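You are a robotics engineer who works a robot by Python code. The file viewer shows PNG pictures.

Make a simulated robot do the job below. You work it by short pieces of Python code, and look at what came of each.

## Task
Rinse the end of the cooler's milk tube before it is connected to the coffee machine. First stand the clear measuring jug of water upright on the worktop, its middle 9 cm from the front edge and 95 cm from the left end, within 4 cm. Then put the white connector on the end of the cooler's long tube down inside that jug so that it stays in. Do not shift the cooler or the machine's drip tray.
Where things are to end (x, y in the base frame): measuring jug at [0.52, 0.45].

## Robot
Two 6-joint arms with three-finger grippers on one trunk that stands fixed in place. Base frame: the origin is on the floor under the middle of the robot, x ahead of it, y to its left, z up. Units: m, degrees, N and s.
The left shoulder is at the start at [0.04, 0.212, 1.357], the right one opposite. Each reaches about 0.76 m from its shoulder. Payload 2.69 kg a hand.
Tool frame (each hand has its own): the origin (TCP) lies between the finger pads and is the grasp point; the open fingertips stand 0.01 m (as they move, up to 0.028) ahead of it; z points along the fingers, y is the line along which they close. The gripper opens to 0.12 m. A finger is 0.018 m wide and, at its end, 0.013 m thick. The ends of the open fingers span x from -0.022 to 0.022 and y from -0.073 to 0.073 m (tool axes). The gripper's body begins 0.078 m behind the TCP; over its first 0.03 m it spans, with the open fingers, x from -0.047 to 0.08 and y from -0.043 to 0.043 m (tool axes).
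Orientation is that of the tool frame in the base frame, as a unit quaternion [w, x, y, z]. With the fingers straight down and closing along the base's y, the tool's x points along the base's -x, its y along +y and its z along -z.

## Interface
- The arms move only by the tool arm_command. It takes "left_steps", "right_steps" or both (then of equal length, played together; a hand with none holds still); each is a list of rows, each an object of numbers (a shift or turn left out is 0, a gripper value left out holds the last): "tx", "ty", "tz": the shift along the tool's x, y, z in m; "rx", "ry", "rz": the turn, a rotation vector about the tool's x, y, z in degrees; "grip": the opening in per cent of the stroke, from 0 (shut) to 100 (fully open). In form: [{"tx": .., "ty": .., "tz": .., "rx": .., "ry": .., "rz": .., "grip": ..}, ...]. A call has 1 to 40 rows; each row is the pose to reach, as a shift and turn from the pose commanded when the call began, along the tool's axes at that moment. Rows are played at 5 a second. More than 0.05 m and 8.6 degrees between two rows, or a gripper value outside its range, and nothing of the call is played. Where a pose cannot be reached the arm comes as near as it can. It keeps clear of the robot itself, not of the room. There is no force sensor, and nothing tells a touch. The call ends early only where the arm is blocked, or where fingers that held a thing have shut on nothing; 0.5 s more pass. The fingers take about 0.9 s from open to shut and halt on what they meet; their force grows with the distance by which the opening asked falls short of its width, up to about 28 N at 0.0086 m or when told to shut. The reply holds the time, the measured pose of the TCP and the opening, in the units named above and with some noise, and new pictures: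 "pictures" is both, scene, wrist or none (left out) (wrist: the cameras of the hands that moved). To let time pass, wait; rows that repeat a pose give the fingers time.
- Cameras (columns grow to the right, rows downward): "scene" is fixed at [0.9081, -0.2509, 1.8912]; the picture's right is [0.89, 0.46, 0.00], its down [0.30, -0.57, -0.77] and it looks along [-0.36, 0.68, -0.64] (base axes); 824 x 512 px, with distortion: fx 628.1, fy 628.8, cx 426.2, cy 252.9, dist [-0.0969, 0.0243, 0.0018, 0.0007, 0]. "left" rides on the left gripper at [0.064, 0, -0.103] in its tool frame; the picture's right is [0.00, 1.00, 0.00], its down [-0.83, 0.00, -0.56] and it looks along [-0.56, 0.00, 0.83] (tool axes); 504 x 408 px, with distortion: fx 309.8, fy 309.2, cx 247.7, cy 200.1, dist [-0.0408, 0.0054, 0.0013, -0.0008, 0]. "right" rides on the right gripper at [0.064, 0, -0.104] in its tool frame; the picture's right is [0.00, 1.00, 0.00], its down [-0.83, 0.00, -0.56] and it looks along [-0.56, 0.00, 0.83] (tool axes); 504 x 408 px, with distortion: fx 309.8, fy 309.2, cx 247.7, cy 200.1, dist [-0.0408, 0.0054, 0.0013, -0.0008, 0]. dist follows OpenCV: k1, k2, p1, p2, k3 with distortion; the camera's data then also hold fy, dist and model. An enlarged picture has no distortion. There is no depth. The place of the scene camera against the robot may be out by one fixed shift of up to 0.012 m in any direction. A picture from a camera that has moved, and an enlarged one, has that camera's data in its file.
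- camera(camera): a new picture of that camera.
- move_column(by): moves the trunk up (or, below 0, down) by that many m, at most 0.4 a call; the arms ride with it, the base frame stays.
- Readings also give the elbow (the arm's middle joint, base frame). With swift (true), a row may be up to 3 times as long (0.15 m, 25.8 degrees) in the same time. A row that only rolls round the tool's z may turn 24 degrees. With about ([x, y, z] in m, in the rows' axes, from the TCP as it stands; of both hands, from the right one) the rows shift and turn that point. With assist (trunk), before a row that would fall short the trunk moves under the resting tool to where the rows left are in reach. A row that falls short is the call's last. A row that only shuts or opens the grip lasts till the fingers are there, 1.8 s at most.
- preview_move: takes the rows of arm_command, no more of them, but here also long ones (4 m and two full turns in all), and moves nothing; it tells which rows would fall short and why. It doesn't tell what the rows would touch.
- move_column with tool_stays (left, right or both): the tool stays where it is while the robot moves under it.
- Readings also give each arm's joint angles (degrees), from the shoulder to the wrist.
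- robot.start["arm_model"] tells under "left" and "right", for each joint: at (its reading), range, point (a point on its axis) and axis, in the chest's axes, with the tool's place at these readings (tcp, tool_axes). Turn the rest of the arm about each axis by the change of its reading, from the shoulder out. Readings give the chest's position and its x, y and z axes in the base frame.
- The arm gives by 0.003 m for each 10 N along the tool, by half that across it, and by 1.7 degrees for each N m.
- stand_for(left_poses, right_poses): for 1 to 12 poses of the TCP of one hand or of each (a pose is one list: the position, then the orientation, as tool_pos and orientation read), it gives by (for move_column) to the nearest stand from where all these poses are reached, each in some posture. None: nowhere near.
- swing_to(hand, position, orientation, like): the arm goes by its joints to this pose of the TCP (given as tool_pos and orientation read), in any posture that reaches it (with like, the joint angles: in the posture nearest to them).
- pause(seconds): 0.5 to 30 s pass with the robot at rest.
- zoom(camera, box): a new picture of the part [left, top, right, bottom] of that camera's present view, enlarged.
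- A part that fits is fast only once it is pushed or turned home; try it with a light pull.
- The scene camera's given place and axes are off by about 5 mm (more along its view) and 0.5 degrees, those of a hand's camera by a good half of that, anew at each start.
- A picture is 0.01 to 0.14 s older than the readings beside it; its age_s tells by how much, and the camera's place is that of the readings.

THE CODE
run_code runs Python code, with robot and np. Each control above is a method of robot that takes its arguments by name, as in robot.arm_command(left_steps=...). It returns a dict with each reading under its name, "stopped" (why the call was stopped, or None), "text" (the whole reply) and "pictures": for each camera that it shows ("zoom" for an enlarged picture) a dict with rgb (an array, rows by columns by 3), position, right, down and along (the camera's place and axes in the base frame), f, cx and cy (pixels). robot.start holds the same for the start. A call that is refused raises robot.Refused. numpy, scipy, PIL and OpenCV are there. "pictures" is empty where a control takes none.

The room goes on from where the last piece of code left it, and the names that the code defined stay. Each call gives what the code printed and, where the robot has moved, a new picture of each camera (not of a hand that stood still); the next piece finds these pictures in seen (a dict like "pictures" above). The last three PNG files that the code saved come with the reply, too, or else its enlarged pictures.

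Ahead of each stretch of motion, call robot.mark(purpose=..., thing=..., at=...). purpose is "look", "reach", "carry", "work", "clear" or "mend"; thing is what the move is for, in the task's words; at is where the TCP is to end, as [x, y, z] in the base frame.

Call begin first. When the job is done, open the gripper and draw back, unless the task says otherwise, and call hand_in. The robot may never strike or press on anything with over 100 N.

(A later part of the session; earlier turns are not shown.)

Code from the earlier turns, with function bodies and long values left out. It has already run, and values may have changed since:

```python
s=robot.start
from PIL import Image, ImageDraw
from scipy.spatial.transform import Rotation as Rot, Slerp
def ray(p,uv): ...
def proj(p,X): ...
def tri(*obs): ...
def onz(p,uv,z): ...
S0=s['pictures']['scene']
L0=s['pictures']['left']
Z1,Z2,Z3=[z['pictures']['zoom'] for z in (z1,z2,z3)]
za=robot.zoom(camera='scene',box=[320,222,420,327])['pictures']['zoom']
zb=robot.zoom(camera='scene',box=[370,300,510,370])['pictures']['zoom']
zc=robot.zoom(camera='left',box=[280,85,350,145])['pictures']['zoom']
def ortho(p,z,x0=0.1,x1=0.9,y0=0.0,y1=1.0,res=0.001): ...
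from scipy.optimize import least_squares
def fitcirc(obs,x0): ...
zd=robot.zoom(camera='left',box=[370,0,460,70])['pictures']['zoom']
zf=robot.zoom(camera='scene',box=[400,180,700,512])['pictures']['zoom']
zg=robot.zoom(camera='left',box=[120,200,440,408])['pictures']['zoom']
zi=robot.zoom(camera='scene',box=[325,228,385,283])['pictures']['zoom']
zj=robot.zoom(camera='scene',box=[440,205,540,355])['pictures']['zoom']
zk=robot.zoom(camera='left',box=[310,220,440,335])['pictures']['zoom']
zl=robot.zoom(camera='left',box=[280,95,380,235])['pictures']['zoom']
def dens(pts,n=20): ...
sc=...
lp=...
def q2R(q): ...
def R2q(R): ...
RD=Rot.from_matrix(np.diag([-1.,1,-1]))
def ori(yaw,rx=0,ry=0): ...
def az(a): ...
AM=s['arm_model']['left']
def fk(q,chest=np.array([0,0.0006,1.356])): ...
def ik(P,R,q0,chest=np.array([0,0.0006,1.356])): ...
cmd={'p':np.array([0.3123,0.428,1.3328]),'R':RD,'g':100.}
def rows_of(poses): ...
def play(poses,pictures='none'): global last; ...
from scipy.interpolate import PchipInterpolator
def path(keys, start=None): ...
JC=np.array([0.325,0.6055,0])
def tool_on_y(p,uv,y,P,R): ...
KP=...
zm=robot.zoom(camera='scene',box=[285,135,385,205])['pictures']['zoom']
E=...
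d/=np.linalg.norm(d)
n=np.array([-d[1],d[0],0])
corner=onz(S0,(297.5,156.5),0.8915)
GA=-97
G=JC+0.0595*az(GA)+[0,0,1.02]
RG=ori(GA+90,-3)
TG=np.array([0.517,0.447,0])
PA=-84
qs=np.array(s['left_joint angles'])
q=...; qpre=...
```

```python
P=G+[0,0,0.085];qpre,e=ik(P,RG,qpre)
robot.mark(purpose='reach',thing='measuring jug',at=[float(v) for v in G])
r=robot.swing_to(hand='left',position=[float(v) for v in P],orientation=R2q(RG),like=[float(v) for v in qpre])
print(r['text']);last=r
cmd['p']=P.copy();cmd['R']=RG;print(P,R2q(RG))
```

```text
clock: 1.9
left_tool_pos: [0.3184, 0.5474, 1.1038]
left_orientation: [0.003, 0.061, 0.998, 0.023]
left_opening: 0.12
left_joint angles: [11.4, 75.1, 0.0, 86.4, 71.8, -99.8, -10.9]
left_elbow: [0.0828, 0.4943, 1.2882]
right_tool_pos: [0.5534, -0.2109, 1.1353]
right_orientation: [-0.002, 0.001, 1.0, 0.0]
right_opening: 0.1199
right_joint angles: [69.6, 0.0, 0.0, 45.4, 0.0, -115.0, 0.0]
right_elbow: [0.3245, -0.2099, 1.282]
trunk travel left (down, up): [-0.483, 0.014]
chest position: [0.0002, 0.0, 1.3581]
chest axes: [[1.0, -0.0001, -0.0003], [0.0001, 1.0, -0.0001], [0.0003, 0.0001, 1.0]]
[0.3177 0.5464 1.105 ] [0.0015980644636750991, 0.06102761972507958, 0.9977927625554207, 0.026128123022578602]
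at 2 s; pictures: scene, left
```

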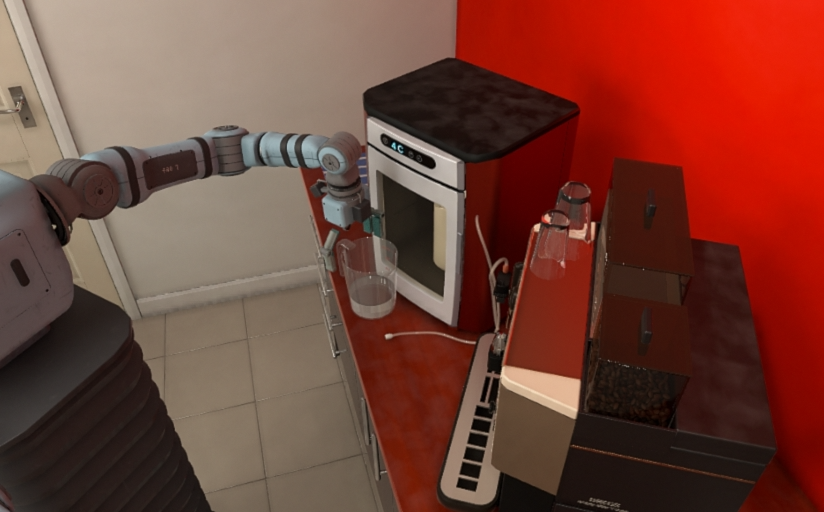

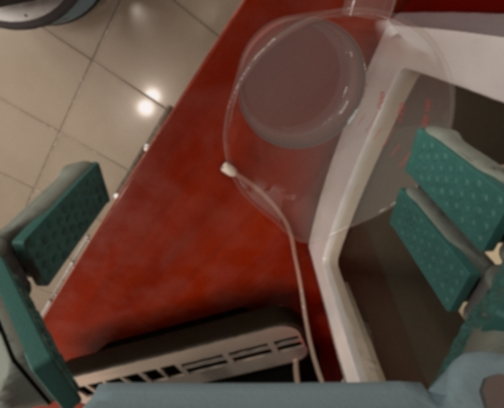

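```python
L1=seen['left'];S1=seen['scene']
zn=robot.zoom(camera='left',box=[190,0,480,260])['pictures']['zoom']
zo=robot.zoom(camera='left',box=[205,145,325,265])['pictures']['zoom']
def circ(c,z,r,n=48):
    th=np.linspace(0,2*np.pi,n,endpoint=False);return np.stack([c[0]+r*np.cos(th),c[1]+r*np.sin(th),np.full(n,z)],1)
def over(p,sets,name,k=2):
    im=Image.fromarray(p['rgb']);im=im.resize((im.width*k,im.height*k),Image.BICUBIC);d=ImageDraw.Draw(im)
    for pts,col in sets:
        for u,v in (proj(p,pts)+0.5)*k:d.ellipse([u-1.5,v-1.5,u+1.5,v+1.5],fill=col)
    im.save(name)
over(zn,[(circ(JC,1.0345,0.0617),(0,255,0)),(circ(JC,0.8915,0.0524),(0,255,255))],'a.png')
over(zo,[([[0.4055,0.5232,0.8972],[0.4171,0.5344,0.898]],(0,255,0))],'b.png')
```

```text
at 2 s; pictures: a.png, b.png
```

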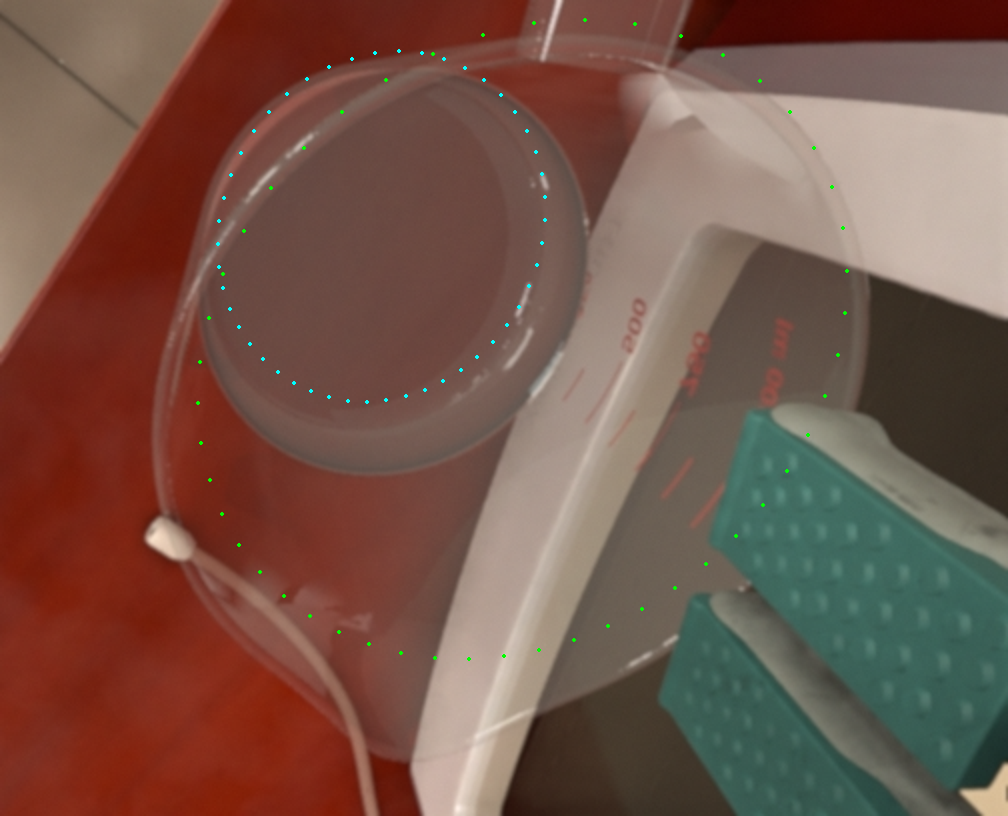

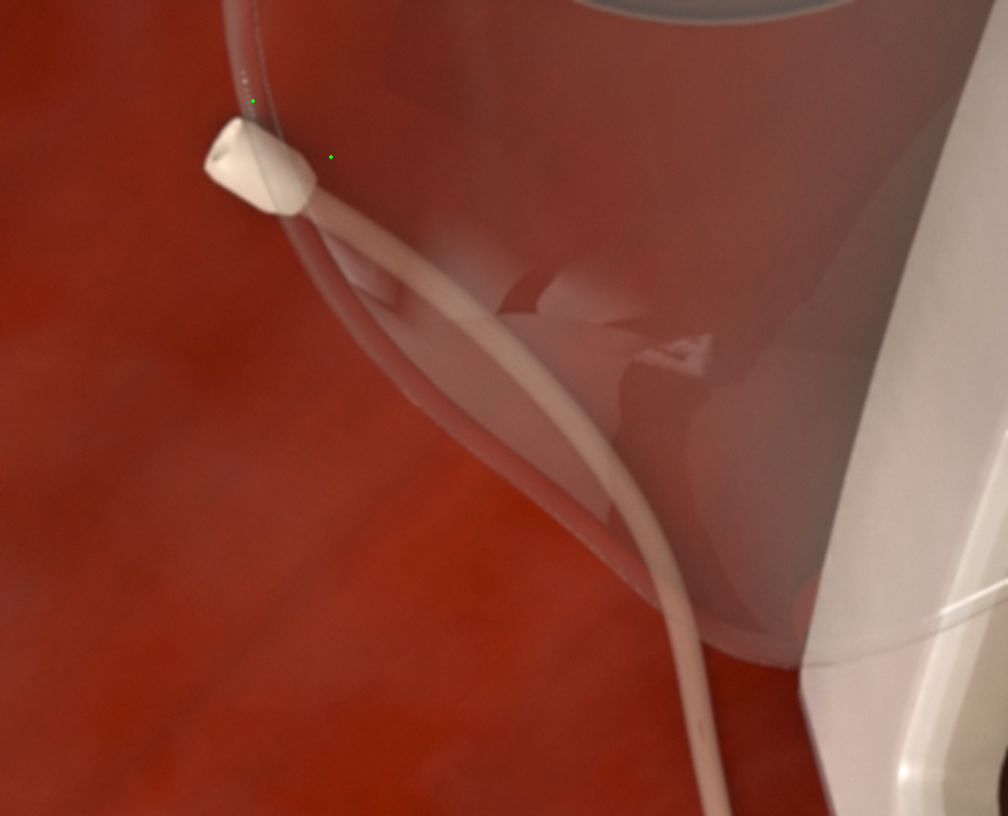

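```python
def adj(p,d):
    M=np.array([p['right'],p['down'],p['along']]).T
    o=dict(p);o['position']=np.array(p['position'])+M@d[:3];M2=M@Rot.from_rotvec(d[3:6]).as_matrix()
    o['right'],o['down'],o['along']=M2.T;return o
def is_scene(p):return p['position'][2]>1.8
PT={'tip':[(zb,(91,267)),(zc,(175,126)),(zo,(112,73))],
 'back':[(zb,(133,257)),(zc,(215,172)),(zo,(153,99))],
 'wbl':[(zi,(660,322)),(zd,(287,293)),(zn,(353,111))],
 'hA':[(zi,(352,200)),(zd,(194,100)),(zn,(259,26))],
 'hB':[(zi,(420,160)),(zd,(293,135)),(zn,(332,34))],
 'dbr':[(zl,(294,215)),(zo,(400,346))],
 'root':[(zj,(368,38)),(zk,(387,355))],
 'orange':[(zj,(465,216)),(zk,(195,294))],
 'ste':[(zj,(436,423)),(zk,(80,76)),(L1,(295,359))],
 'hole':[(zf,(266,466)),(zg,(65,164))],
 'steam':[(zj,(469,417)),(zg,(282,203))]}
CI={'rim':[(za,[(272,168),(290,205),(335,236),(549,160),(530,112),(490,85),(420,73),(360,82)]),(Z2,[(171,215),(183,158),(213,107),(254,71),(300,49),(350,42),(420,72),(451,130),(446,205),(406,268),(361,303)]),(zn,[(76,215),(82,175),(100,133),(140,78),(180,46),(230,24),(290,17),(345,31),(400,75),(428,125),(434,165),(430,200),(80,255),(320,331)])],
 'base':[(za,[(325,425),(360,459),(420,474),(480,464),(522,433)]),(Z2,[(128,165),(138,115),(165,78),(195,59),(133,195)]),(zn,[(103,100),(120,65),(150,40),(185,28)])],
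 'water':[(za,[(311,340),(340,386),(420,408),(490,392),(534,330),(500,275),(425,257),(350,280)]),(Z2,[(144,170),(165,105),(210,66),(260,54),(315,85),(333,135),(305,212),(255,250),(205,256),(160,225)]),(zn,[(100,160),(125,212),(185,237),(245,216),(284,165),(293,115),(275,65),(240,40)])]}
KN=[(zm,(404,246),np.array([0.312+0.022,0.428+0.061,1.3228])),(zm,(250,203),np.array([0.312-0.022,0.428+0.061,1.3228]))]
def BA():
    x0=np.r_[np.zeros(12),np.concatenate([tri(*o)[0] for o in PT.values()]),[0.325,0.605,1.04,0.062],[0.325,0.605,0.9,0.052],[0.325,0.605,0.94,0.052]]
    def f(x):
        A=lambda p:adj(p,x[:6] if is_scene(p) else x[6:12])
        r=list(x[:3]/0.008)+list(x[3:6]/0.008)+list(x[6:9]/0.003)+list(x[9:12]/0.005);i=12
        for o in PT.values():
            X=x[i:i+3];i+=3
            for p,uv in o:
                oo,v=ray(A(p),uv);r+=list(np.cross(v,X-oo)/np.linalg.norm(X-oo)/(0.0015 if is_scene(p) else 0.003))
        for o in CI.values():
            c=x[i:i+4];i+=4
            for p,pts in o:
                a=A(p)
                for uv in pts:
                    P=onz(a,uv,c[2]);r.append((np.hypot(*(P[:2]-c[:2]))-c[3])/0.0015)
        for p,uv,X in KN:
            oo,v=ray(A(p),uv);r+=list(np.cross(v,X-oo)/0.002)
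        return np.array(r)
    o=least_squares(f,x0,loss='soft_l1',x_scale=0.01);return o
o=BA();x=o.x;CS,CH=x[:6],x[6:12]
print(CS,CH,o.cost,np.abs(o.fun).max())
for i,k in enumerate(PT):print(k,x[12+3*i:15+3*i])
print(x[-12:].reshape(3,4))
def A(p):return adj(p,CS if is_scene(p) else CH)
rim,base,water=x[-12:].reshape(3,4)
over(A(zn),[(circ(rim,rim[2],rim[3]),(0,255,0)),(circ(base,base[2],base[3]),(0,255,255))],'a.png')
over(A(za),[(circ(rim,rim[2],rim[3]),(0,255,0)),(circ(base,base[2],base[3]),(0,255,255))],'b.png',1)
for uv in [(419,128),(391,220)]:print(uv,tool_on_y(A(L0),uv,0.061,np.array([0.312,0.428,1.3328]),RD))
for uv in [(99,162),(108,200)]:print(uv,tool_on_y(A(L0),uv,-0.061,np.array([0.312,0.428,1.3328]),RD))
```

```text
[-0.0025  0.0019  0.0007  0.0087 -0.0029 -0.0078] [-0.0017  0.0002  0.0043 -0.0029 -0.0041  0.0019] 9.878076054927975 1.4406904582626219
tip [0.4043 0.5163 0.9164]
back [0.4154 0.5274 0.9166]
wbl [0.3131 0.6604 0.9804]
hA [0.2689 0.5968 1.0442]
hB [0.2742 0.6194 1.043 ]
dbr [0.5185 0.5998 0.9324]
root [0.5561 0.6087 1.2234]
orange [0.6284 0.5852 1.1452]
ste [0.6313 0.5663 1.0058]
hole [0.7025 0.2411 0.977 ]
steam [0.6667 0.5128 1.0757]
[[0.326  0.5929 1.0559 0.0597]
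 [0.3261 0.5944 0.913  0.0508]
 [0.3262 0.5937 0.954  0.0506]]
(419, 128) [0.0193 0.061  0.0104]
(391, 220) [-0.024   0.061   0.0102]
(99, 162) [ 0.0071 -0.061   0.008 ]
(108, 200) [-0.0094 -0.061   0.006 ]
at 2 s; pictures: a.png, b.png
```

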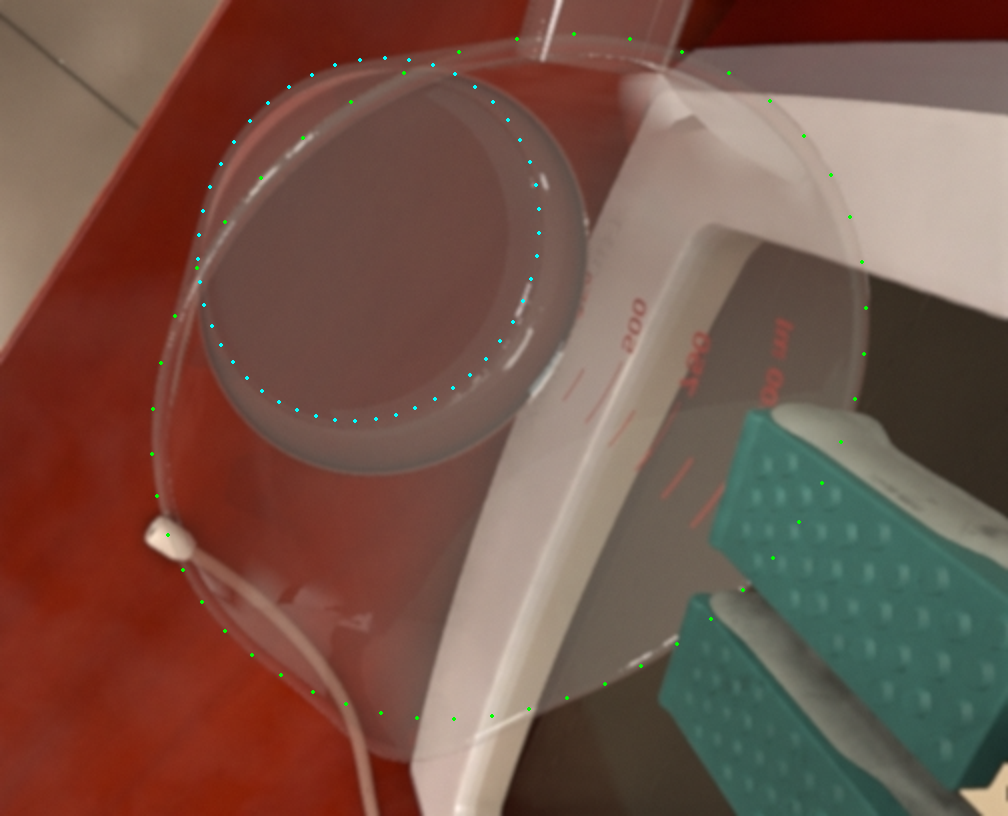

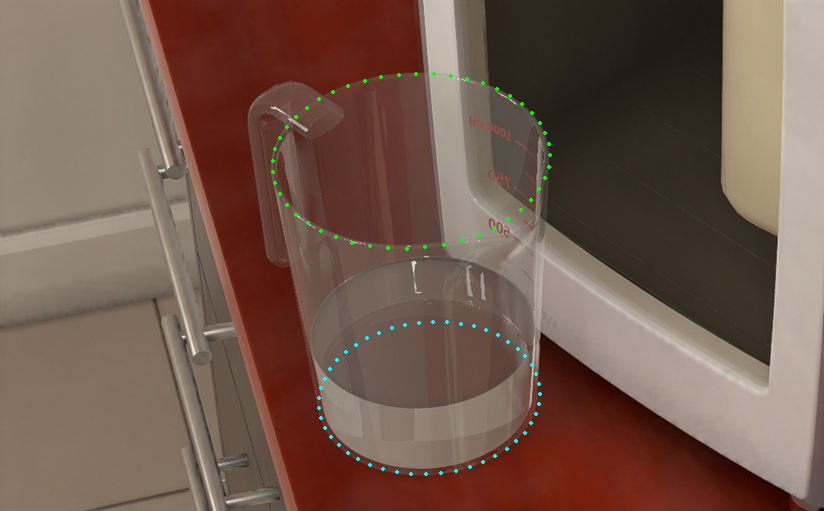

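```python
ZT=0.910
corner=onz(A(zm),(137,151),ZT);e1=onz(A(za),(148,0),ZT);e2=onz(A(zf),(186,510),ZT);e3=onz(A(zn),(0,182),ZT)
d=e2-corner;d/=np.linalg.norm(d);n=np.array([-d[1],d[0],0]);print(corner,(e1-corner)@n,(e3-corner)@n,'target by words',corner+0.95*d+0.09*n)
JC=np.array([0.326,0.5933,0]);G=JC+0.057*az(GA)+[0,0,1.039];RG=ori(GA+90,-3)
ps=path([(1.2,G,RG,25)])
print(robot.preview_move(left_steps=rows_of(ps))['text'])
robot.mark(purpose='reach',thing='measuring jug',at=[float(v) for v in G])
r=play(ps)
```

```text
[-0.2277  1.0419  0.91  ] -0.0008149108708000117 0.000490891694983344 target by words [0.5108 0.4375 0.91  ]
every row is in reach
stopped None t 3.4 pos [0.3194, 0.5384, 1.0388] err [ 0.0003  0.0017 -0.0002] rot err [-0.12  0.19  0.12] open 0.0297 q [7.6, 66.9, 0.0, 85.0, 63.6, -95.3, -11.8] chest [0.0002, 0.0002, 1.3581]
at 3 s; pictures: scene, left
```

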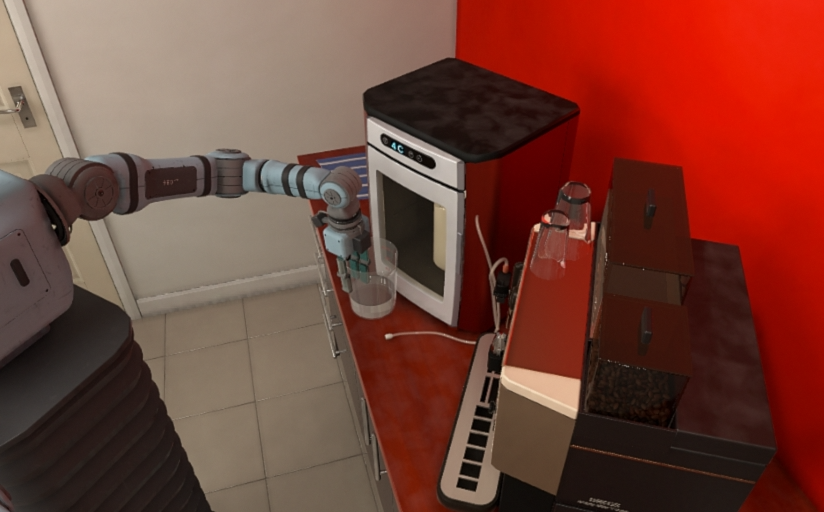

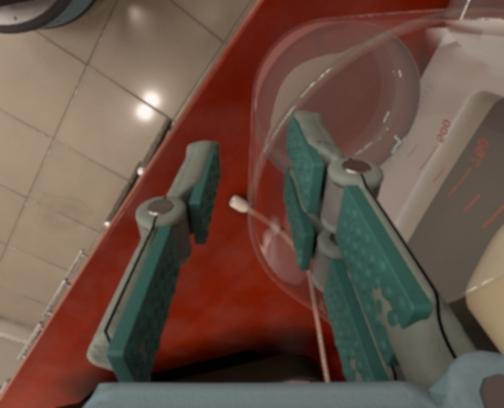

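```python
L2=seen['left']
zp=robot.zoom(camera='left',box=[205,170,305,260])['pictures']['zoom']
r=play([(G,RG,0)])
Image.fromarray(zp['rgb']).save('a.png')
```

```text
stopped None t 4.6 pos [0.3191, 0.5381, 1.0385] err [ 0.      0.0014 -0.0005] rot err [-0.03 -0.16  0.11] open 0.0083 q [6.7, 67.5, 0.0, 85.7, 64.1, -94.3, -11.2] chest [0.0002, 0.0004, 1.3581]
at 5 s; pictures: scene, left, a.png
```

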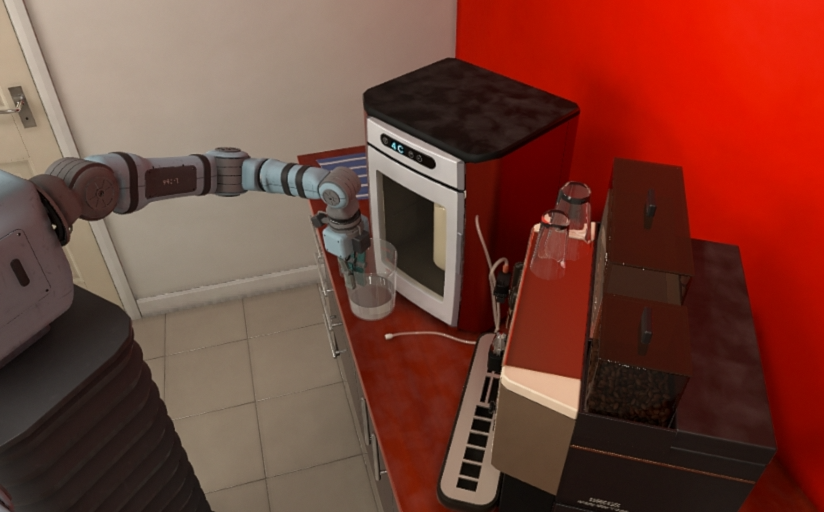

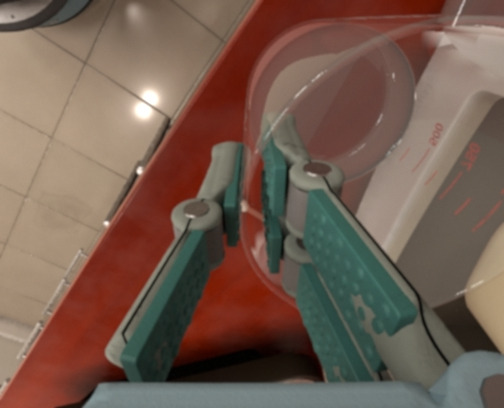

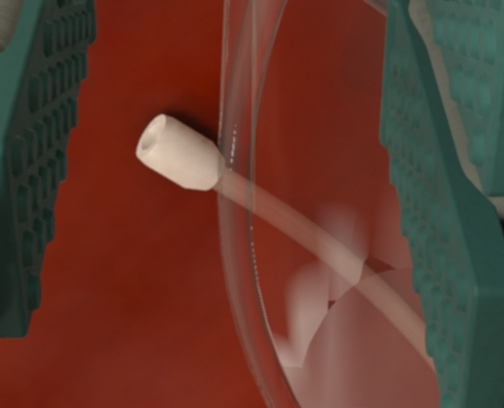

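```python
L3=seen['left']
TG=np.array([0.517,0.446,0]);PA=-84;PL=TG+0.056*az(PA)+[0,0,1.039];RP=ori(PA+90,-3)
robot.mark(purpose='carry',thing='measuring jug',at=[float(v) for v in PL])
ps=path([(0.6,G+[0.002,-0.002,0.016],RG,0),(1.2,G+[0.012,-0.012,0.036],RG,0)])
print(robot.preview_move(left_steps=rows_of(ps+[(PL+[0,0,0.036],RP,0),(PL,RP,0)]))['text'])
r=play(ps)
```

```text
left hand would fall short: row 7 (row 7: joint 5 at its end (1 is at the shoulder); short by 0.173 m and 10.0 degrees; another posture of the arm reaches the last pose; with assist the robot looks for a place from which the rows are in reach)
stopped None t 6.3 pos [0.3328, 0.525, 1.0748] err [ 0.0017  0.0003 -0.0002] rot err [-0.48 -0.02  0.  ] open 0.0083 q [14.6, 66.4, 0.0, 87.8, 63.2, -103.2, -9.7] chest [-0.0004, 0.0013, 1.3574]
at 6 s; pictures: scene, left
```

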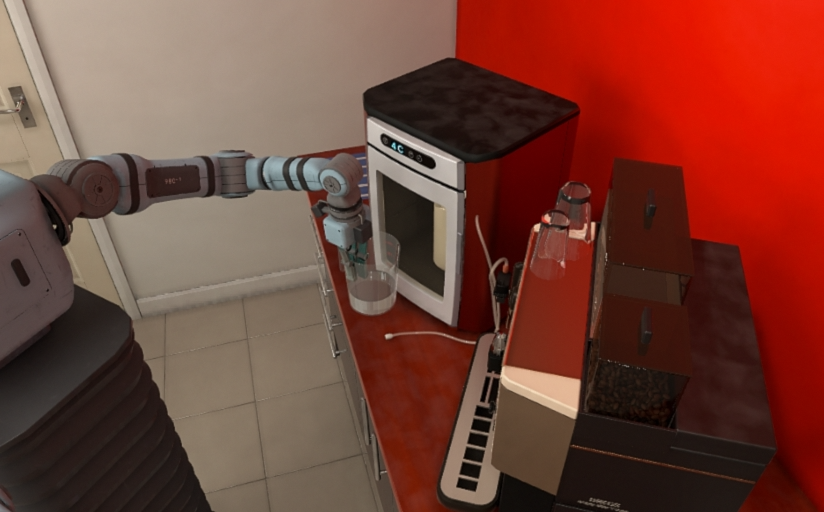

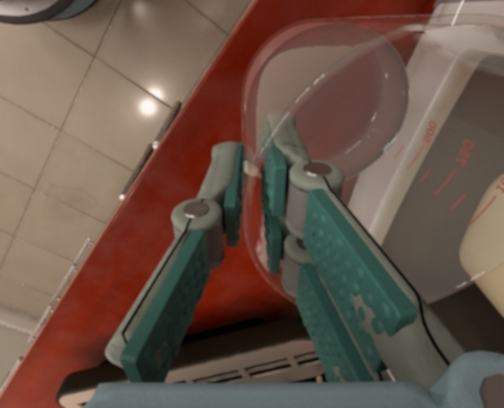

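```python
L4=seen['left']
def chk(ps,show=True):
    q=last['left_joint angles'];ch=np.array(last['chest position'])
    if show:
        for P,R,g in ps:
            q,e=ik(P,R,q,ch);print(P,q.round(1),round(e,4))
    print(robot.preview_move(left_steps=rows_of(ps))['text'])
ps=path([(3.0,PL+[0,0,0.03],RP,0)]);chk(ps)
zq=robot.zoom(camera='scene',box=[310,210,430,345])['pictures']['zoom']
```

```text
[0.3335 0.523  1.0749] [  15.4   65.1    0.    88.1   61.6 -104.2   -9.4] 0.0
[0.3404 0.5182 1.0747] [  18.2   62.5    0.    87.5   58.7 -106.6   -9.6] 0.0
[0.351  0.5107 1.0744] [  21.9   58.6    0.    86.6   54.4 -109.6   -9.8] 0.0
[0.3647 0.5011 1.0739] [  26.1   54.2    0.    85.1   49.2 -112.7  -10.3] 0.0
[0.3808 0.4899 1.0734] [  30.2   49.5    0.    83.2   43.6 -115.   -10.8] 0.0006
[0.3986 0.4774 1.0729] [  33.1   45.8    0.    81.3   39.5 -115.   -10.7] 0.0056
[0.4174 0.4642 1.0723] [  36.9   41.3    0.    77.8   34.1 -115.   -11.3] 0.0088
[0.4365 0.4508 1.0717] [  41.7   36.3    0.    72.5   27.4 -115.   -12.4] 0.009
[0.4553 0.4376 1.0711] [  46.4   31.7    0.    67.2   21.  -115.   -12.9] 0.0053
[0.4731 0.4252 1.0706] [  49.9   28.1    0.    63.2   16.4 -114.7  -12.3] 0.0
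[0.4892 0.4139 1.0701] [  53.3   25.2    0.    57.8   12.9 -112.4  -11.8] 0.0
[0.5029 0.4043 1.0696] [  56.5   22.9    0.    52.3   10.1 -109.9  -11.2] 0.0
[0.5135 0.3968 1.0693] [  59.2   21.2    0.    47.3    8.1 -107.5  -10.5] 0.0
[0.5204 0.392  1.0691] [  61.2   20.2    0.    43.6    6.9 -105.6  -10.1] 0.0
[0.5229 0.3903 1.069 ] [  62.    19.8    0.    42.1    6.5 -104.8   -9.9] 0.0
left hand would fall short: row 6, 7, 8, 9, 10, 11 (row 6: joint 5 at its end (1 is at the shoulder); short by 0.012 m and 1.0 degrees; another posture of the arm reaches the last pose; with assist the robot looks for a place from which the rows are in reach)
at 6 s; pictures: scene, 040_zoom.png
```

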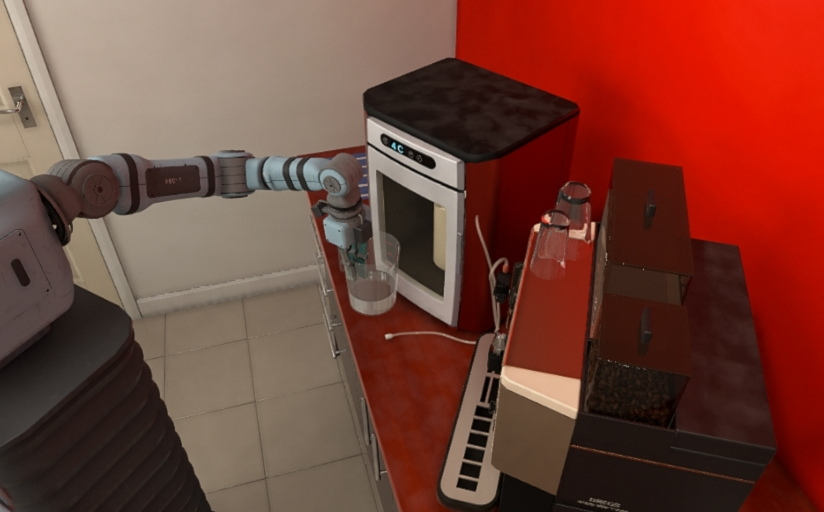

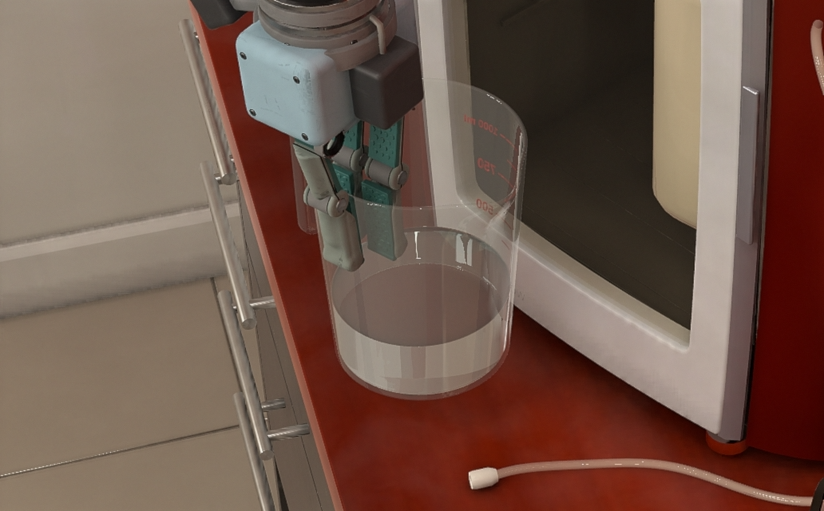

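```python
PL=TG+0.056*az(PA)+[0,0,1.038];RP=ori(PA+90,-4.5)
def sm(u):u=np.clip(u,0,1);return u*u*(3-2*u)
p0=cmd['p'].copy();ps=[];N=20
for i in range(1,N+1):
    t=i/5;u=sm(t/3.2)
    P=p0+(PL-p0)*u+0.008*np.sin(np.pi*u)*az(45)
    P[2]=p0[2]+(PL[2]-p0[2])*sm((t-2.2)/1.8)
    ps.append((P,ori(-7+(PA+97)*u,-3-1.5*u,-6*np.sin(np.pi*u)**1.3 if u<1 else 0),0))
chk(ps)
for P,R,g in ps[::2]:
    c=P+R.apply(RG.inv().apply(JC+[0,0,ZT]-G));print(c)
```

```text
[0.3334 0.5234 1.075 ] [  15.3   65.3    0.    88.1   61.8 -103.9   -9.4] 0.0
[0.3401 0.5197 1.075 ] [  17.4   63.2    0.    87.7   59.6 -105.5   -9.5] 0.0
[0.3504 0.5139 1.075 ] [  20.2   60.5    0.    87.2   56.5 -107.1   -9.4] 0.0
[0.3637 0.5064 1.075 ] [  23.2   57.2    0.    86.6   53.  -108.6   -9.2] 0.0
[0.3793 0.4973 1.075 ] [  26.3   53.6    0.    85.8   49.1 -109.8   -8.9] 0.0
[0.3965 0.4869 1.075 ] [  29.5   49.7    0.    84.7   44.6 -110.8   -8.7] 0.0
[0.4145 0.4755 1.075 ] [  33.    45.4    0.    83.    39.5 -111.8   -8.8] 0.0
[0.4326 0.4632 1.075 ] [  36.7   40.9    0.    80.4   33.9 -112.7   -9.3] 0.0
[0.4503 0.4504 1.075 ] [  40.6   36.4    0.    76.8   27.9 -113.4   -9.9] 0.0
[0.4669 0.4376 1.075 ] [  44.7   32.     0.    72.    22.  -113.6  -10.6] 0.0
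[0.4821 0.4252 1.075 ] [  48.8   28.2    0.    66.4   16.6 -113.   -11.1] 0.0
[0.4956 0.414  1.0737] [  52.7   24.9    0.    60.1   12.2 -111.6  -11.1] 0.0
[0.5068 0.4043 1.0703] [  56.    22.4    0.    53.6    8.9 -109.3  -10.8] 0.0
[0.5154 0.3968 1.0654] [  58.6   20.6    0.    47.8    6.6 -106.6  -10.3] 0.0
[0.5209 0.392  1.0596] [  60.3   19.4    0.    43.3    5.3 -104.1   -9.8] 0.0
[0.5229 0.3903 1.0534] [  60.7   19.     0.    41.2    4.9 -102.3   -9.6] 0.0
[0.5229 0.3903 1.0476] [  60.4   18.9    0.    40.3    4.9 -101.2   -9.6] 0.0
[0.5229 0.3903 1.0427] [  60.2   18.9    0.    39.6    4.9 -100.3   -9.5] 0.0
[0.5229 0.3903 1.0393] [ 60.1  18.8   0.   39.    4.9 -99.6  -9.5] 0.0
[0.5229 0.3903 1.038 ] [ 60.1  18.8   0.   38.8   4.9 -99.3  -9.5] 0.0
every row is in reach
[0.3404 0.58   0.946 ]
[0.3589 0.5707 0.9462]
[0.3914 0.5544 0.9466]
[0.4292 0.5334 0.9473]
[0.4625 0.5095 0.9475]
[0.4872 0.4852 0.9474]
[0.5044 0.4644 0.9427]
[0.5149 0.452  0.9321]
[0.5165 0.4503 0.9201]
[0.5165 0.4503 0.9118]
at 6 s; pictures: scene
```

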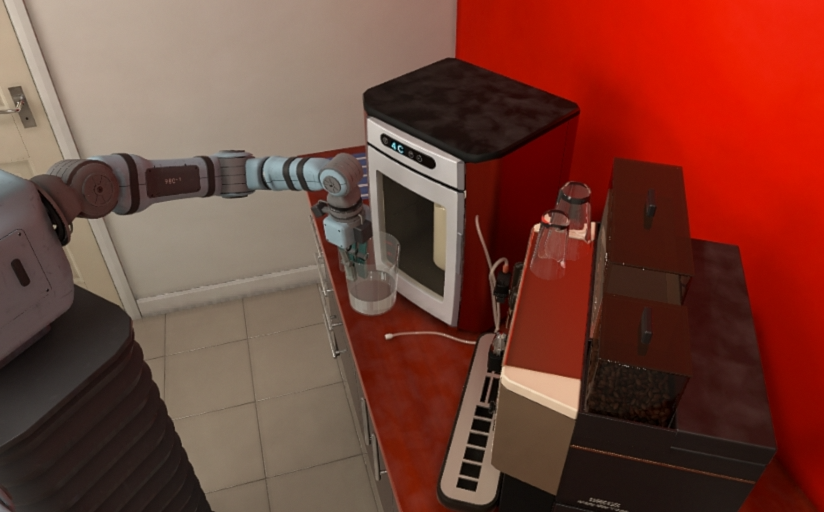

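```python
ps=[]
for i in range(1,N+1):
    t=i/5;u=sm(t/3.2)
    P=p0+(PL-p0)*u
    P[2]=p0[2]+(PL[2]-p0[2])*sm((t-2.0)/2.0)
    ps.append((P,ori(-7+(PA+97)*u,-3-1.5*u,-7.5*np.sin(np.pi*u)**1.3 if u<1 else 0),0))
txt=robot.preview_move(left_steps=rows_of(ps))['text'];print(txt)
if txt.startswith('every'):
    robot.mark(purpose='carry',thing='measuring jug',at=[float(v) for v in PL])
    r=play(ps)
    zq=robot.zoom(camera='scene',box=[360,270,500,420])['pictures']['zoom']
```

```text
every row is in reach
stopped None t 10.6 pos [0.5238, 0.3886, 1.0391] err [ 0.0009 -0.0017  0.0011] rot err [ 0.21 -0.11  0.07] open 0.0083 q [59.8, 18.8, 0.0, 39.9, 4.6, -100.0, -9.4] chest [0.0011, -0.0, 1.3578]
at 11 s; pictures: scene, left, 046_zoom.png
```

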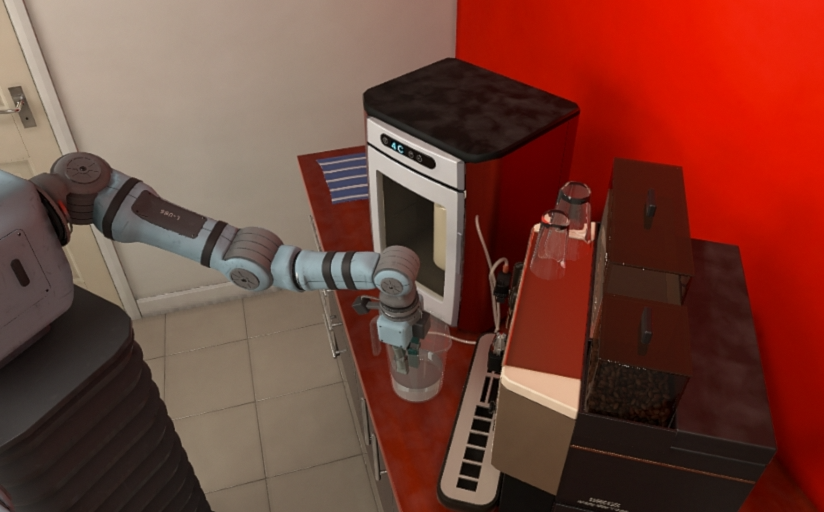

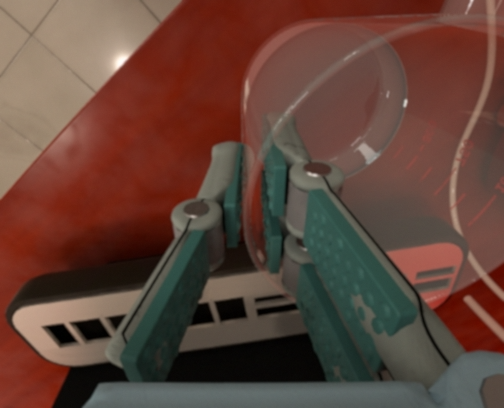

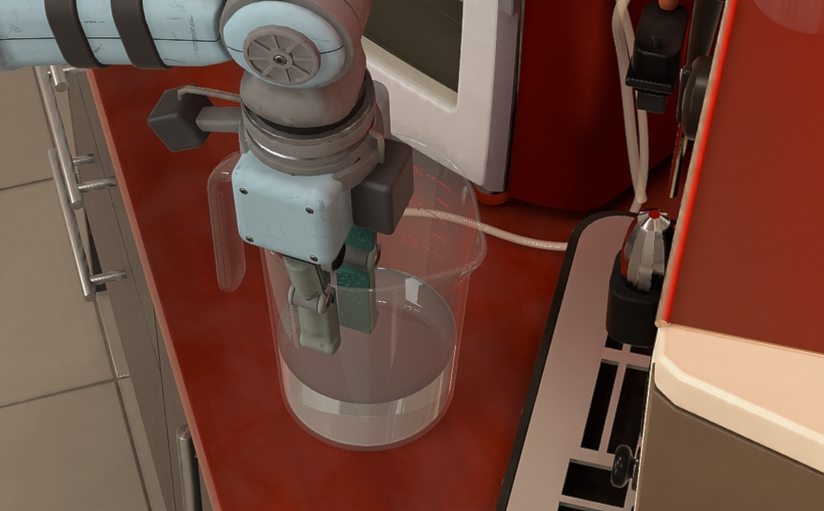

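```python
L5=seen['left']
def fitc_z(p,pts,z,r=None):
    Q=np.array([onz(A(p),u,z)[:2] for u in pts])
    o=least_squares(lambda x:np.hypot(*(Q-x[:2]).T)-(r or x[2]),np.r_[Q.mean(0)+[-0.01,0.02],0.05]);return o.x,np.abs(o.fun).max()
print('base',fitc_z(zq,[(283,395),(305,429),(345,448),(385,451),(425,436),(447,410)],0.913,0.0508))
print('water',fitc_z(zq,[(281,345),(310,386),(365,403),(420,387),(456,335),(440,293),(400,271)],0.954))
print('conn tip',tri((A(zb),(91,267)),(A(zc),(175,126)),(A(zo),(112,73)),(A(zp),(150,135))))
print('conn back',tri((A(zb),(133,257)),(A(zc),(215,172)),(A(zo),(153,99)),(A(zp),(217,177))))
Azj=A(zj);T=[tri((Azj,(368,38)),(A(zk),(387,355)))[0]]
for p,q in lp[1:]:
    a=A(p);c=[tri((a,q),(Azj,tuple(u))) for u in sc];i=int(np.argmin([k[1][0] for k in c]));T.append(c[i][0]);print(q,c[i],onz(a,q,0.9135))
T=np.array(T);print('len',np.linalg.norm(np.diff(T,axis=0),axis=1).sum())
def tool_on_x(p,uv,x):
    a=adj(dict(p,position=np.array([0.0636,-0.0007,-0.1028]),right=RD.inv().apply(L0['right']),down=RD.inv().apply(L0['down']),along=RD.inv().apply(L0['along'])),CH)
    o,v=ray(a,uv);return o+v*(x-o[0])/v[0]
print('open',tool_on_x(L0,(99,162),0.009),tool_on_x(L0,(419,128),0.022))
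print('30mm',tool_on_x(L2,(218,141),0.009),tool_on_x(L2,(294,111),0.022))
print('8mm',tool_on_x(L3,(243,143),0.009),tool_on_x(L3,(268,114),0.022))
print('spout',tri((Azj,(451,437)),(A(zg),(222,255))))
print('panel lower right',tri((A(zf),(320,433)),(A(zg),(45,262))))
print('window bottom right',tri((Azj,(250,328)),(A(zl),(333,222))))
for u in [(575,225),(600,211),(505,480)]:print('tray',onz(A(zq),u,0.975))
zr=robot.zoom(camera='left',box=[170,90,350,280])['pictures']['zoom']
```

```text
base (array([0.52 , 0.445, 0.05 ]), np.float64(0.0009500172070287527))
water (array([0.5191, 0.4457, 0.0501]), np.float64(0.0008762803208974407))
conn tip (array([0.4039, 0.5158, 0.9161]), [0.0005, 0.0005, 0.001, 0.0018])
conn back (array([0.4151, 0.5269, 0.9165]), [0.0003, 0.0005, 0.0007, 0.0015])
(345, 356) (array([0.5604, 0.5976, 1.221 ]), [0.0001, 0.0001]) [1.0106 0.8478 0.9135]
(305, 352) (array([0.5665, 0.5885, 1.2153]), [0.0001, 0.0001]) [1.0052 0.8148 0.9135]
(270, 336) (array([0.5743, 0.5829, 1.2037]), [0.0001, 0.0001]) [0.9845 0.7823 0.9135]
(243, 302) (array([0.5832, 0.5825, 1.1831]), [0.0002, 0.0002]) [0.9425 0.7521 0.9135]
(225, 255) (array([0.5917, 0.5869, 1.155 ]), [0.0002, 0.0002]) [0.8883 0.727  0.9135]
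(208, 205) (array([0.5979, 0.5908, 1.1237]), [0.0003, 0.0003]) [0.8349 0.7039 0.9135]
(185, 160) (array([0.6027, 0.5909, 1.0936]), [0.0003, 0.0003]) [0.7901 0.6793 0.9135]
(155, 120) (array([0.6092, 0.5876, 1.062 ]), [0.0002, 0.0002]) [0.7527 0.6524 0.9135]
(125, 75) (array([0.6174, 0.5848, 1.0209]), [0.0, 0.0]) [0.713  0.6263 0.9135]
(110, 35) (array([0.6219, 0.5866, 0.9837]), [0.0001, 0.0001]) [0.6799 0.6117 0.9135]
(104, 2) (array([0.6173, 0.5881, 0.9608]), [0.0002, 0.0002]) [0.6538 0.6041 0.9135]
(258, 330) (array([0.6038, 0.5883, 0.938 ]), [0.0001, 0.0001]) [0.6212 0.5963 0.9135]
(256, 290) (array([0.5816, 0.5874, 0.9222]), [0.0002, 0.0002]) [0.5871 0.59   0.9135]
(257, 240) (array([0.5469, 0.5846, 0.9141]), [0.0001, 0.0001]) [0.5474 0.5849 0.9135]
(260, 195) (array([0.5134, 0.5817, 0.9145]), [0.0, 0.0]) [0.5139 0.582  0.9135]
(255, 155) (array([0.4853, 0.5745, 0.9151]), [0.0002, 0.0002]) [0.4859 0.5748 0.9135]
(240, 115) (array([0.4588, 0.5615, 0.9149]), [0.0, 0.0]) [0.4593 0.5618 0.9135]
(220, 80) (array([0.4366, 0.5466, 0.9152]), [0.0001, 0.0001]) [0.4371 0.5469 0.9135]
(194, 49) (array([0.4173, 0.5288, 0.9169]), [0.0002, 0.0002]) [0.4183 0.5294 0.9135]
len 0.5243715178269421
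open [ 0.009  -0.059   0.0043] [0.022  0.0569 0.0032]
30mm [ 0.009  -0.0157  0.0228] [0.022  0.0153 0.0218]
8mm [ 0.009  -0.0051  0.0205] [0.022  0.0048 0.0182]
spout (array([0.6806, 0.4442, 1.1314]), [0.0, 0.0])
panel lower right (array([0.757 , 0.2352, 1.0873]), [0.0009, 0.0009])
window bottom right (array([0.4938, 0.6034, 0.9871]), [0.0002, 0.0002])
tray [0.5959 0.5585 0.975 ]
tray [0.6043 0.5757 0.975 ]
tray [0.6384 0.3763 0.975 ]
at 11 s; pictures: 048_zoom.png
```

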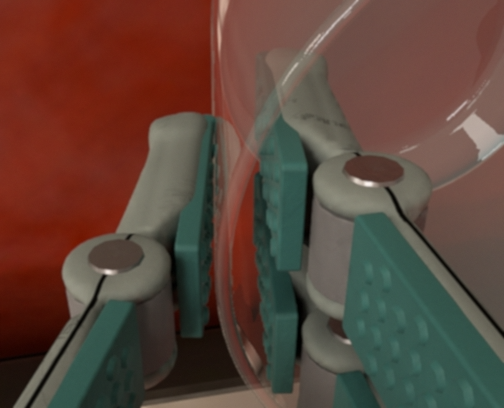

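```python
import time
JC=np.array([0.5197,0.4453,0]);ZR=1.056
TT=np.vstack([T,[0.4039,0.5158,0.9161]]);ss=np.r_[0,np.cumsum(np.linalg.norm(np.diff(TT,axis=0),axis=1))]
NN=37;X0=PchipInterpolator(ss,TT)(np.linspace(0,ss[-1],NN));l0=ss[-1]/(NN-1)
def rod(X,Lg,mu,dur,held=None,jug=True,mc=0.002):
    X=X.copy();V=np.zeros_like(X);rho=0.025;m=np.full(NN,rho*l0);m[-2:]+=mc/2;EI=rho*9.81*Lg**3;dt=3e-4
    kb=EI/l0**3;ks=300.;kc=150.
    W=np.zeros((3*(NN-1)+1,NN))
    for i in range(NN-1):
        for j in range(3):W[3*i+j,i]=1-j/3;W[3*i+j,i+1]=j/3
    W[-1,-1]=1;rad=np.full(len(W),0.003);rad[-4:]=0.006;FT=np.zeros((len(W),3));fix=X[:2].copy();mx=0
    for k in range(int(dur/dt)):
        e=np.diff(X,axis=0);L=np.sqrt((e*e).sum(1))[:,None];t=e/L
        g=ks*(L-l0)*t;dtn=np.diff(t,axis=0)*(EI/l0);h=np.zeros_like(t);h[1:]+=dtn;h[:-1]-=dtn
        g+=(h-t*(h*t).sum(1)[:,None])/L+0.05*np.diff(V,axis=0)
        F=np.zeros_like(X);F[:-1]+=g;F[1:]-=g;F[:,2]-=9.81*m;F-=6*m[:,None]*V
        P=W@X;U=W@V;pen=ZT+rad-P[:,2];Nn=np.zeros_like(P);Nn[:,2]=1
        if jug:
            dxy=P[:,:2]-JC[:2];rr=np.sqrt((dxy*dxy).sum(1));zz=np.clip(P[:,2],ZT,ZR-0.002);dr=rr-(0.05+0.008*(zz-ZT)/0.144);dz=P[:,2]-zz;dd=np.hypot(dr,dz)+1e-9;p2=rad+0.0025-dd
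            w=p2>pen;pen=np.where(w,p2,pen);Nn[w]=np.c_[dxy*(dr/dd/rr)[:,None],dz/dd][w]
        fn=kc*np.maximum(pen,0);FT-=100*U*dt;FT-=Nn*(FT*Nn).sum(1)[:,None];FT*=np.minimum(1,mu*fn/(np.sqrt((FT*FT).sum(1))+1e-12))[:,None]
        C=fn[:,None]*Nn+FT;F+=W.T@C
        if jug and k%50==0:mx=max(mx,np.linalg.norm(C[w].sum(0)[:2]))
        V+=F/m[:,None]*dt;X+=V*dt;X[:2]=fix;V[:2]=0
        if held is not None:
            idx,tr=held;f=min(k*dt/dur*1.1,1)*(len(tr)-1);i=min(int(f),len(tr)-2);X[idx]=tr[i]+(tr[i+1]-tr[i])*(f-i);V[idx]=0
    return X,mx
t0=time.time();EQ={}
for Lg in (0.035,0.05,0.07):
    X,_=rod(X0,Lg,0.8,1.2);EQ[Lg]=X;print(Lg,np.linalg.norm(X-X0,axis=1).round(3)[::3])
print(time.time()-t0)
```

```text
0.035 [0.    0.014 0.022 0.024 0.024 0.022 0.014 0.013 0.004 0.001 0.002 0.002 0.   ]
0.05 [0.    0.008 0.017 0.019 0.016 0.011 0.009 0.008 0.003 0.001 0.002 0.002 0.   ]
0.07 [0.    0.007 0.021 0.026 0.021 0.014 0.009 0.004 0.003 0.002 0.003 0.003 0.002]
1.6888713836669922
at 11 s; pictures: none, as the robot has not moved
```

```python
def trial(Lg,mu,i0,zin,off,lean,mc=0.002):
    X=EQ[Lg];idx=[NN-1-i0,NN-2-i0];c0=X[idx].mean(0);d0=X[idx[1]]-X[idx[0]];a0=np.degrees(np.arctan2(d0[1],d0[0]))
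    cin=JC-off*az(45)
    K=np.array([np.r_[c0,a0,0],np.r_[c0[:2]+[0,-0.005],1.04,a0,8],np.r_[0.47,0.49,1.095,45,12],np.r_[cin[:2],1.085,48,12],np.r_[cin[:2],zin,48,lean]])
    f=PchipInterpolator([0,1,1.7,2.4,3.6],K);tr=[]
    for v in f(np.linspace(0,3.6,100)):
        d=az(v[3])*np.cos(np.radians(v[4]))+[0,0,np.sin(np.radians(v[4]))];tr.append([v[:3]-d*l0/2,v[:3]+d*l0/2])
    tr=np.array(tr)
    Xa,m0=rod(X,Lg,mu,1.8,(idx,tr[:67]),mc=mc);Xb,m1=rod(Xa,Lg,mu,1.0,(idx,tr[66:]),mc=mc);Xc,_=rod(Xb,Lg,mu,1.5,mc=mc)
    print(Lg,mu,i0,zin,'tip',(Xc[-1]-JC).round(3),'r',np.hypot(*(Xc[-1]-JC)[:2]).round(3),'force on jug',round(m0,2),round(m1,2));return Xa,Xb,Xc
def draw(res,name):
    im=Image.new('RGB',(300*len(res),700),'white');d=ImageDraw.Draw(im)
    for k,Xs in enumerate(res):
        side=lambda P:(300*k+80+800*((P-JC)@az(50)),340-800*(P[2]-ZT))
        top=lambda P:(300*k+200-800*(P[1]-JC[1]),580-800*(P[0]-JC[0]))
        d.line([side(JC+r*az(50)+[0,0,z]) for r,z in [(-.058,ZR),(-.05,ZT),(.05,ZT),(.058,ZR)]],fill='black')
        d.line([top(P) for P in circ(JC,ZR,0.058)],fill='black')
        d.line([top(np.array(P)) for P in [(0.4,0.63),(0.52,0.595),(0.556,0.607),(0.6,0.7)]],fill='gray');d.line([top(np.array(P)) for P in [(0.68,0.6),(0.6,0.575),(0.64,0.376)]],fill='gray')
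        for X,c in zip(Xs,['green','blue','red']):
            d.line([side(P) for P in X],fill=c,width=2);d.line([top(P) for P in X],fill=c,width=2)
    im.save(name)
res=[trial(Lg,0.5,0,0.978,0.02,8) for Lg in EQ]+[trial(0.05,0.2,0,0.978,0.02,8,0.001)];draw(res,'a.png')
res=[trial(Lg,0.5,2,0.978,0.005,8) for Lg in EQ]+[trial(0.05,0.2,2,0.978,0.005,8,0.001)];draw(res,'b.png')
```

```text
0.035 0.5 0 0.978 tip [-0.017  0.032  0.945] r 0.037 force on jug 0.15 0.31
0.05 0.5 0 0.978 tip [-0.008  0.023  0.946] r 0.025 force on jug 0.14 0.2
0.07 0.5 0 0.978 tip [ 0.    -0.003  0.957] r 0.003 force on jug 0.11 0.15
0.05 0.2 0 0.978 tip [0.    0.016 0.951] r 0.016 force on jug 0.08 0.11
0.035 0.5 2 0.978 tip [-0.015  0.039  0.923] r 0.042 force on jug 0.13 0.28
0.05 0.5 2 0.978 tip [-0.002  0.032  0.916] r 0.032 force on jug 0.12 0.19
0.07 0.5 2 0.978 tip [-0.001  0.004  0.921] r 0.004 force on jug 0.09 0.15
0.05 0.2 2 0.978 tip [0.016 0.025 0.916] r 0.03 force on jug 0.06 0.11
at 11 s; pictures: a.png, b.png
```

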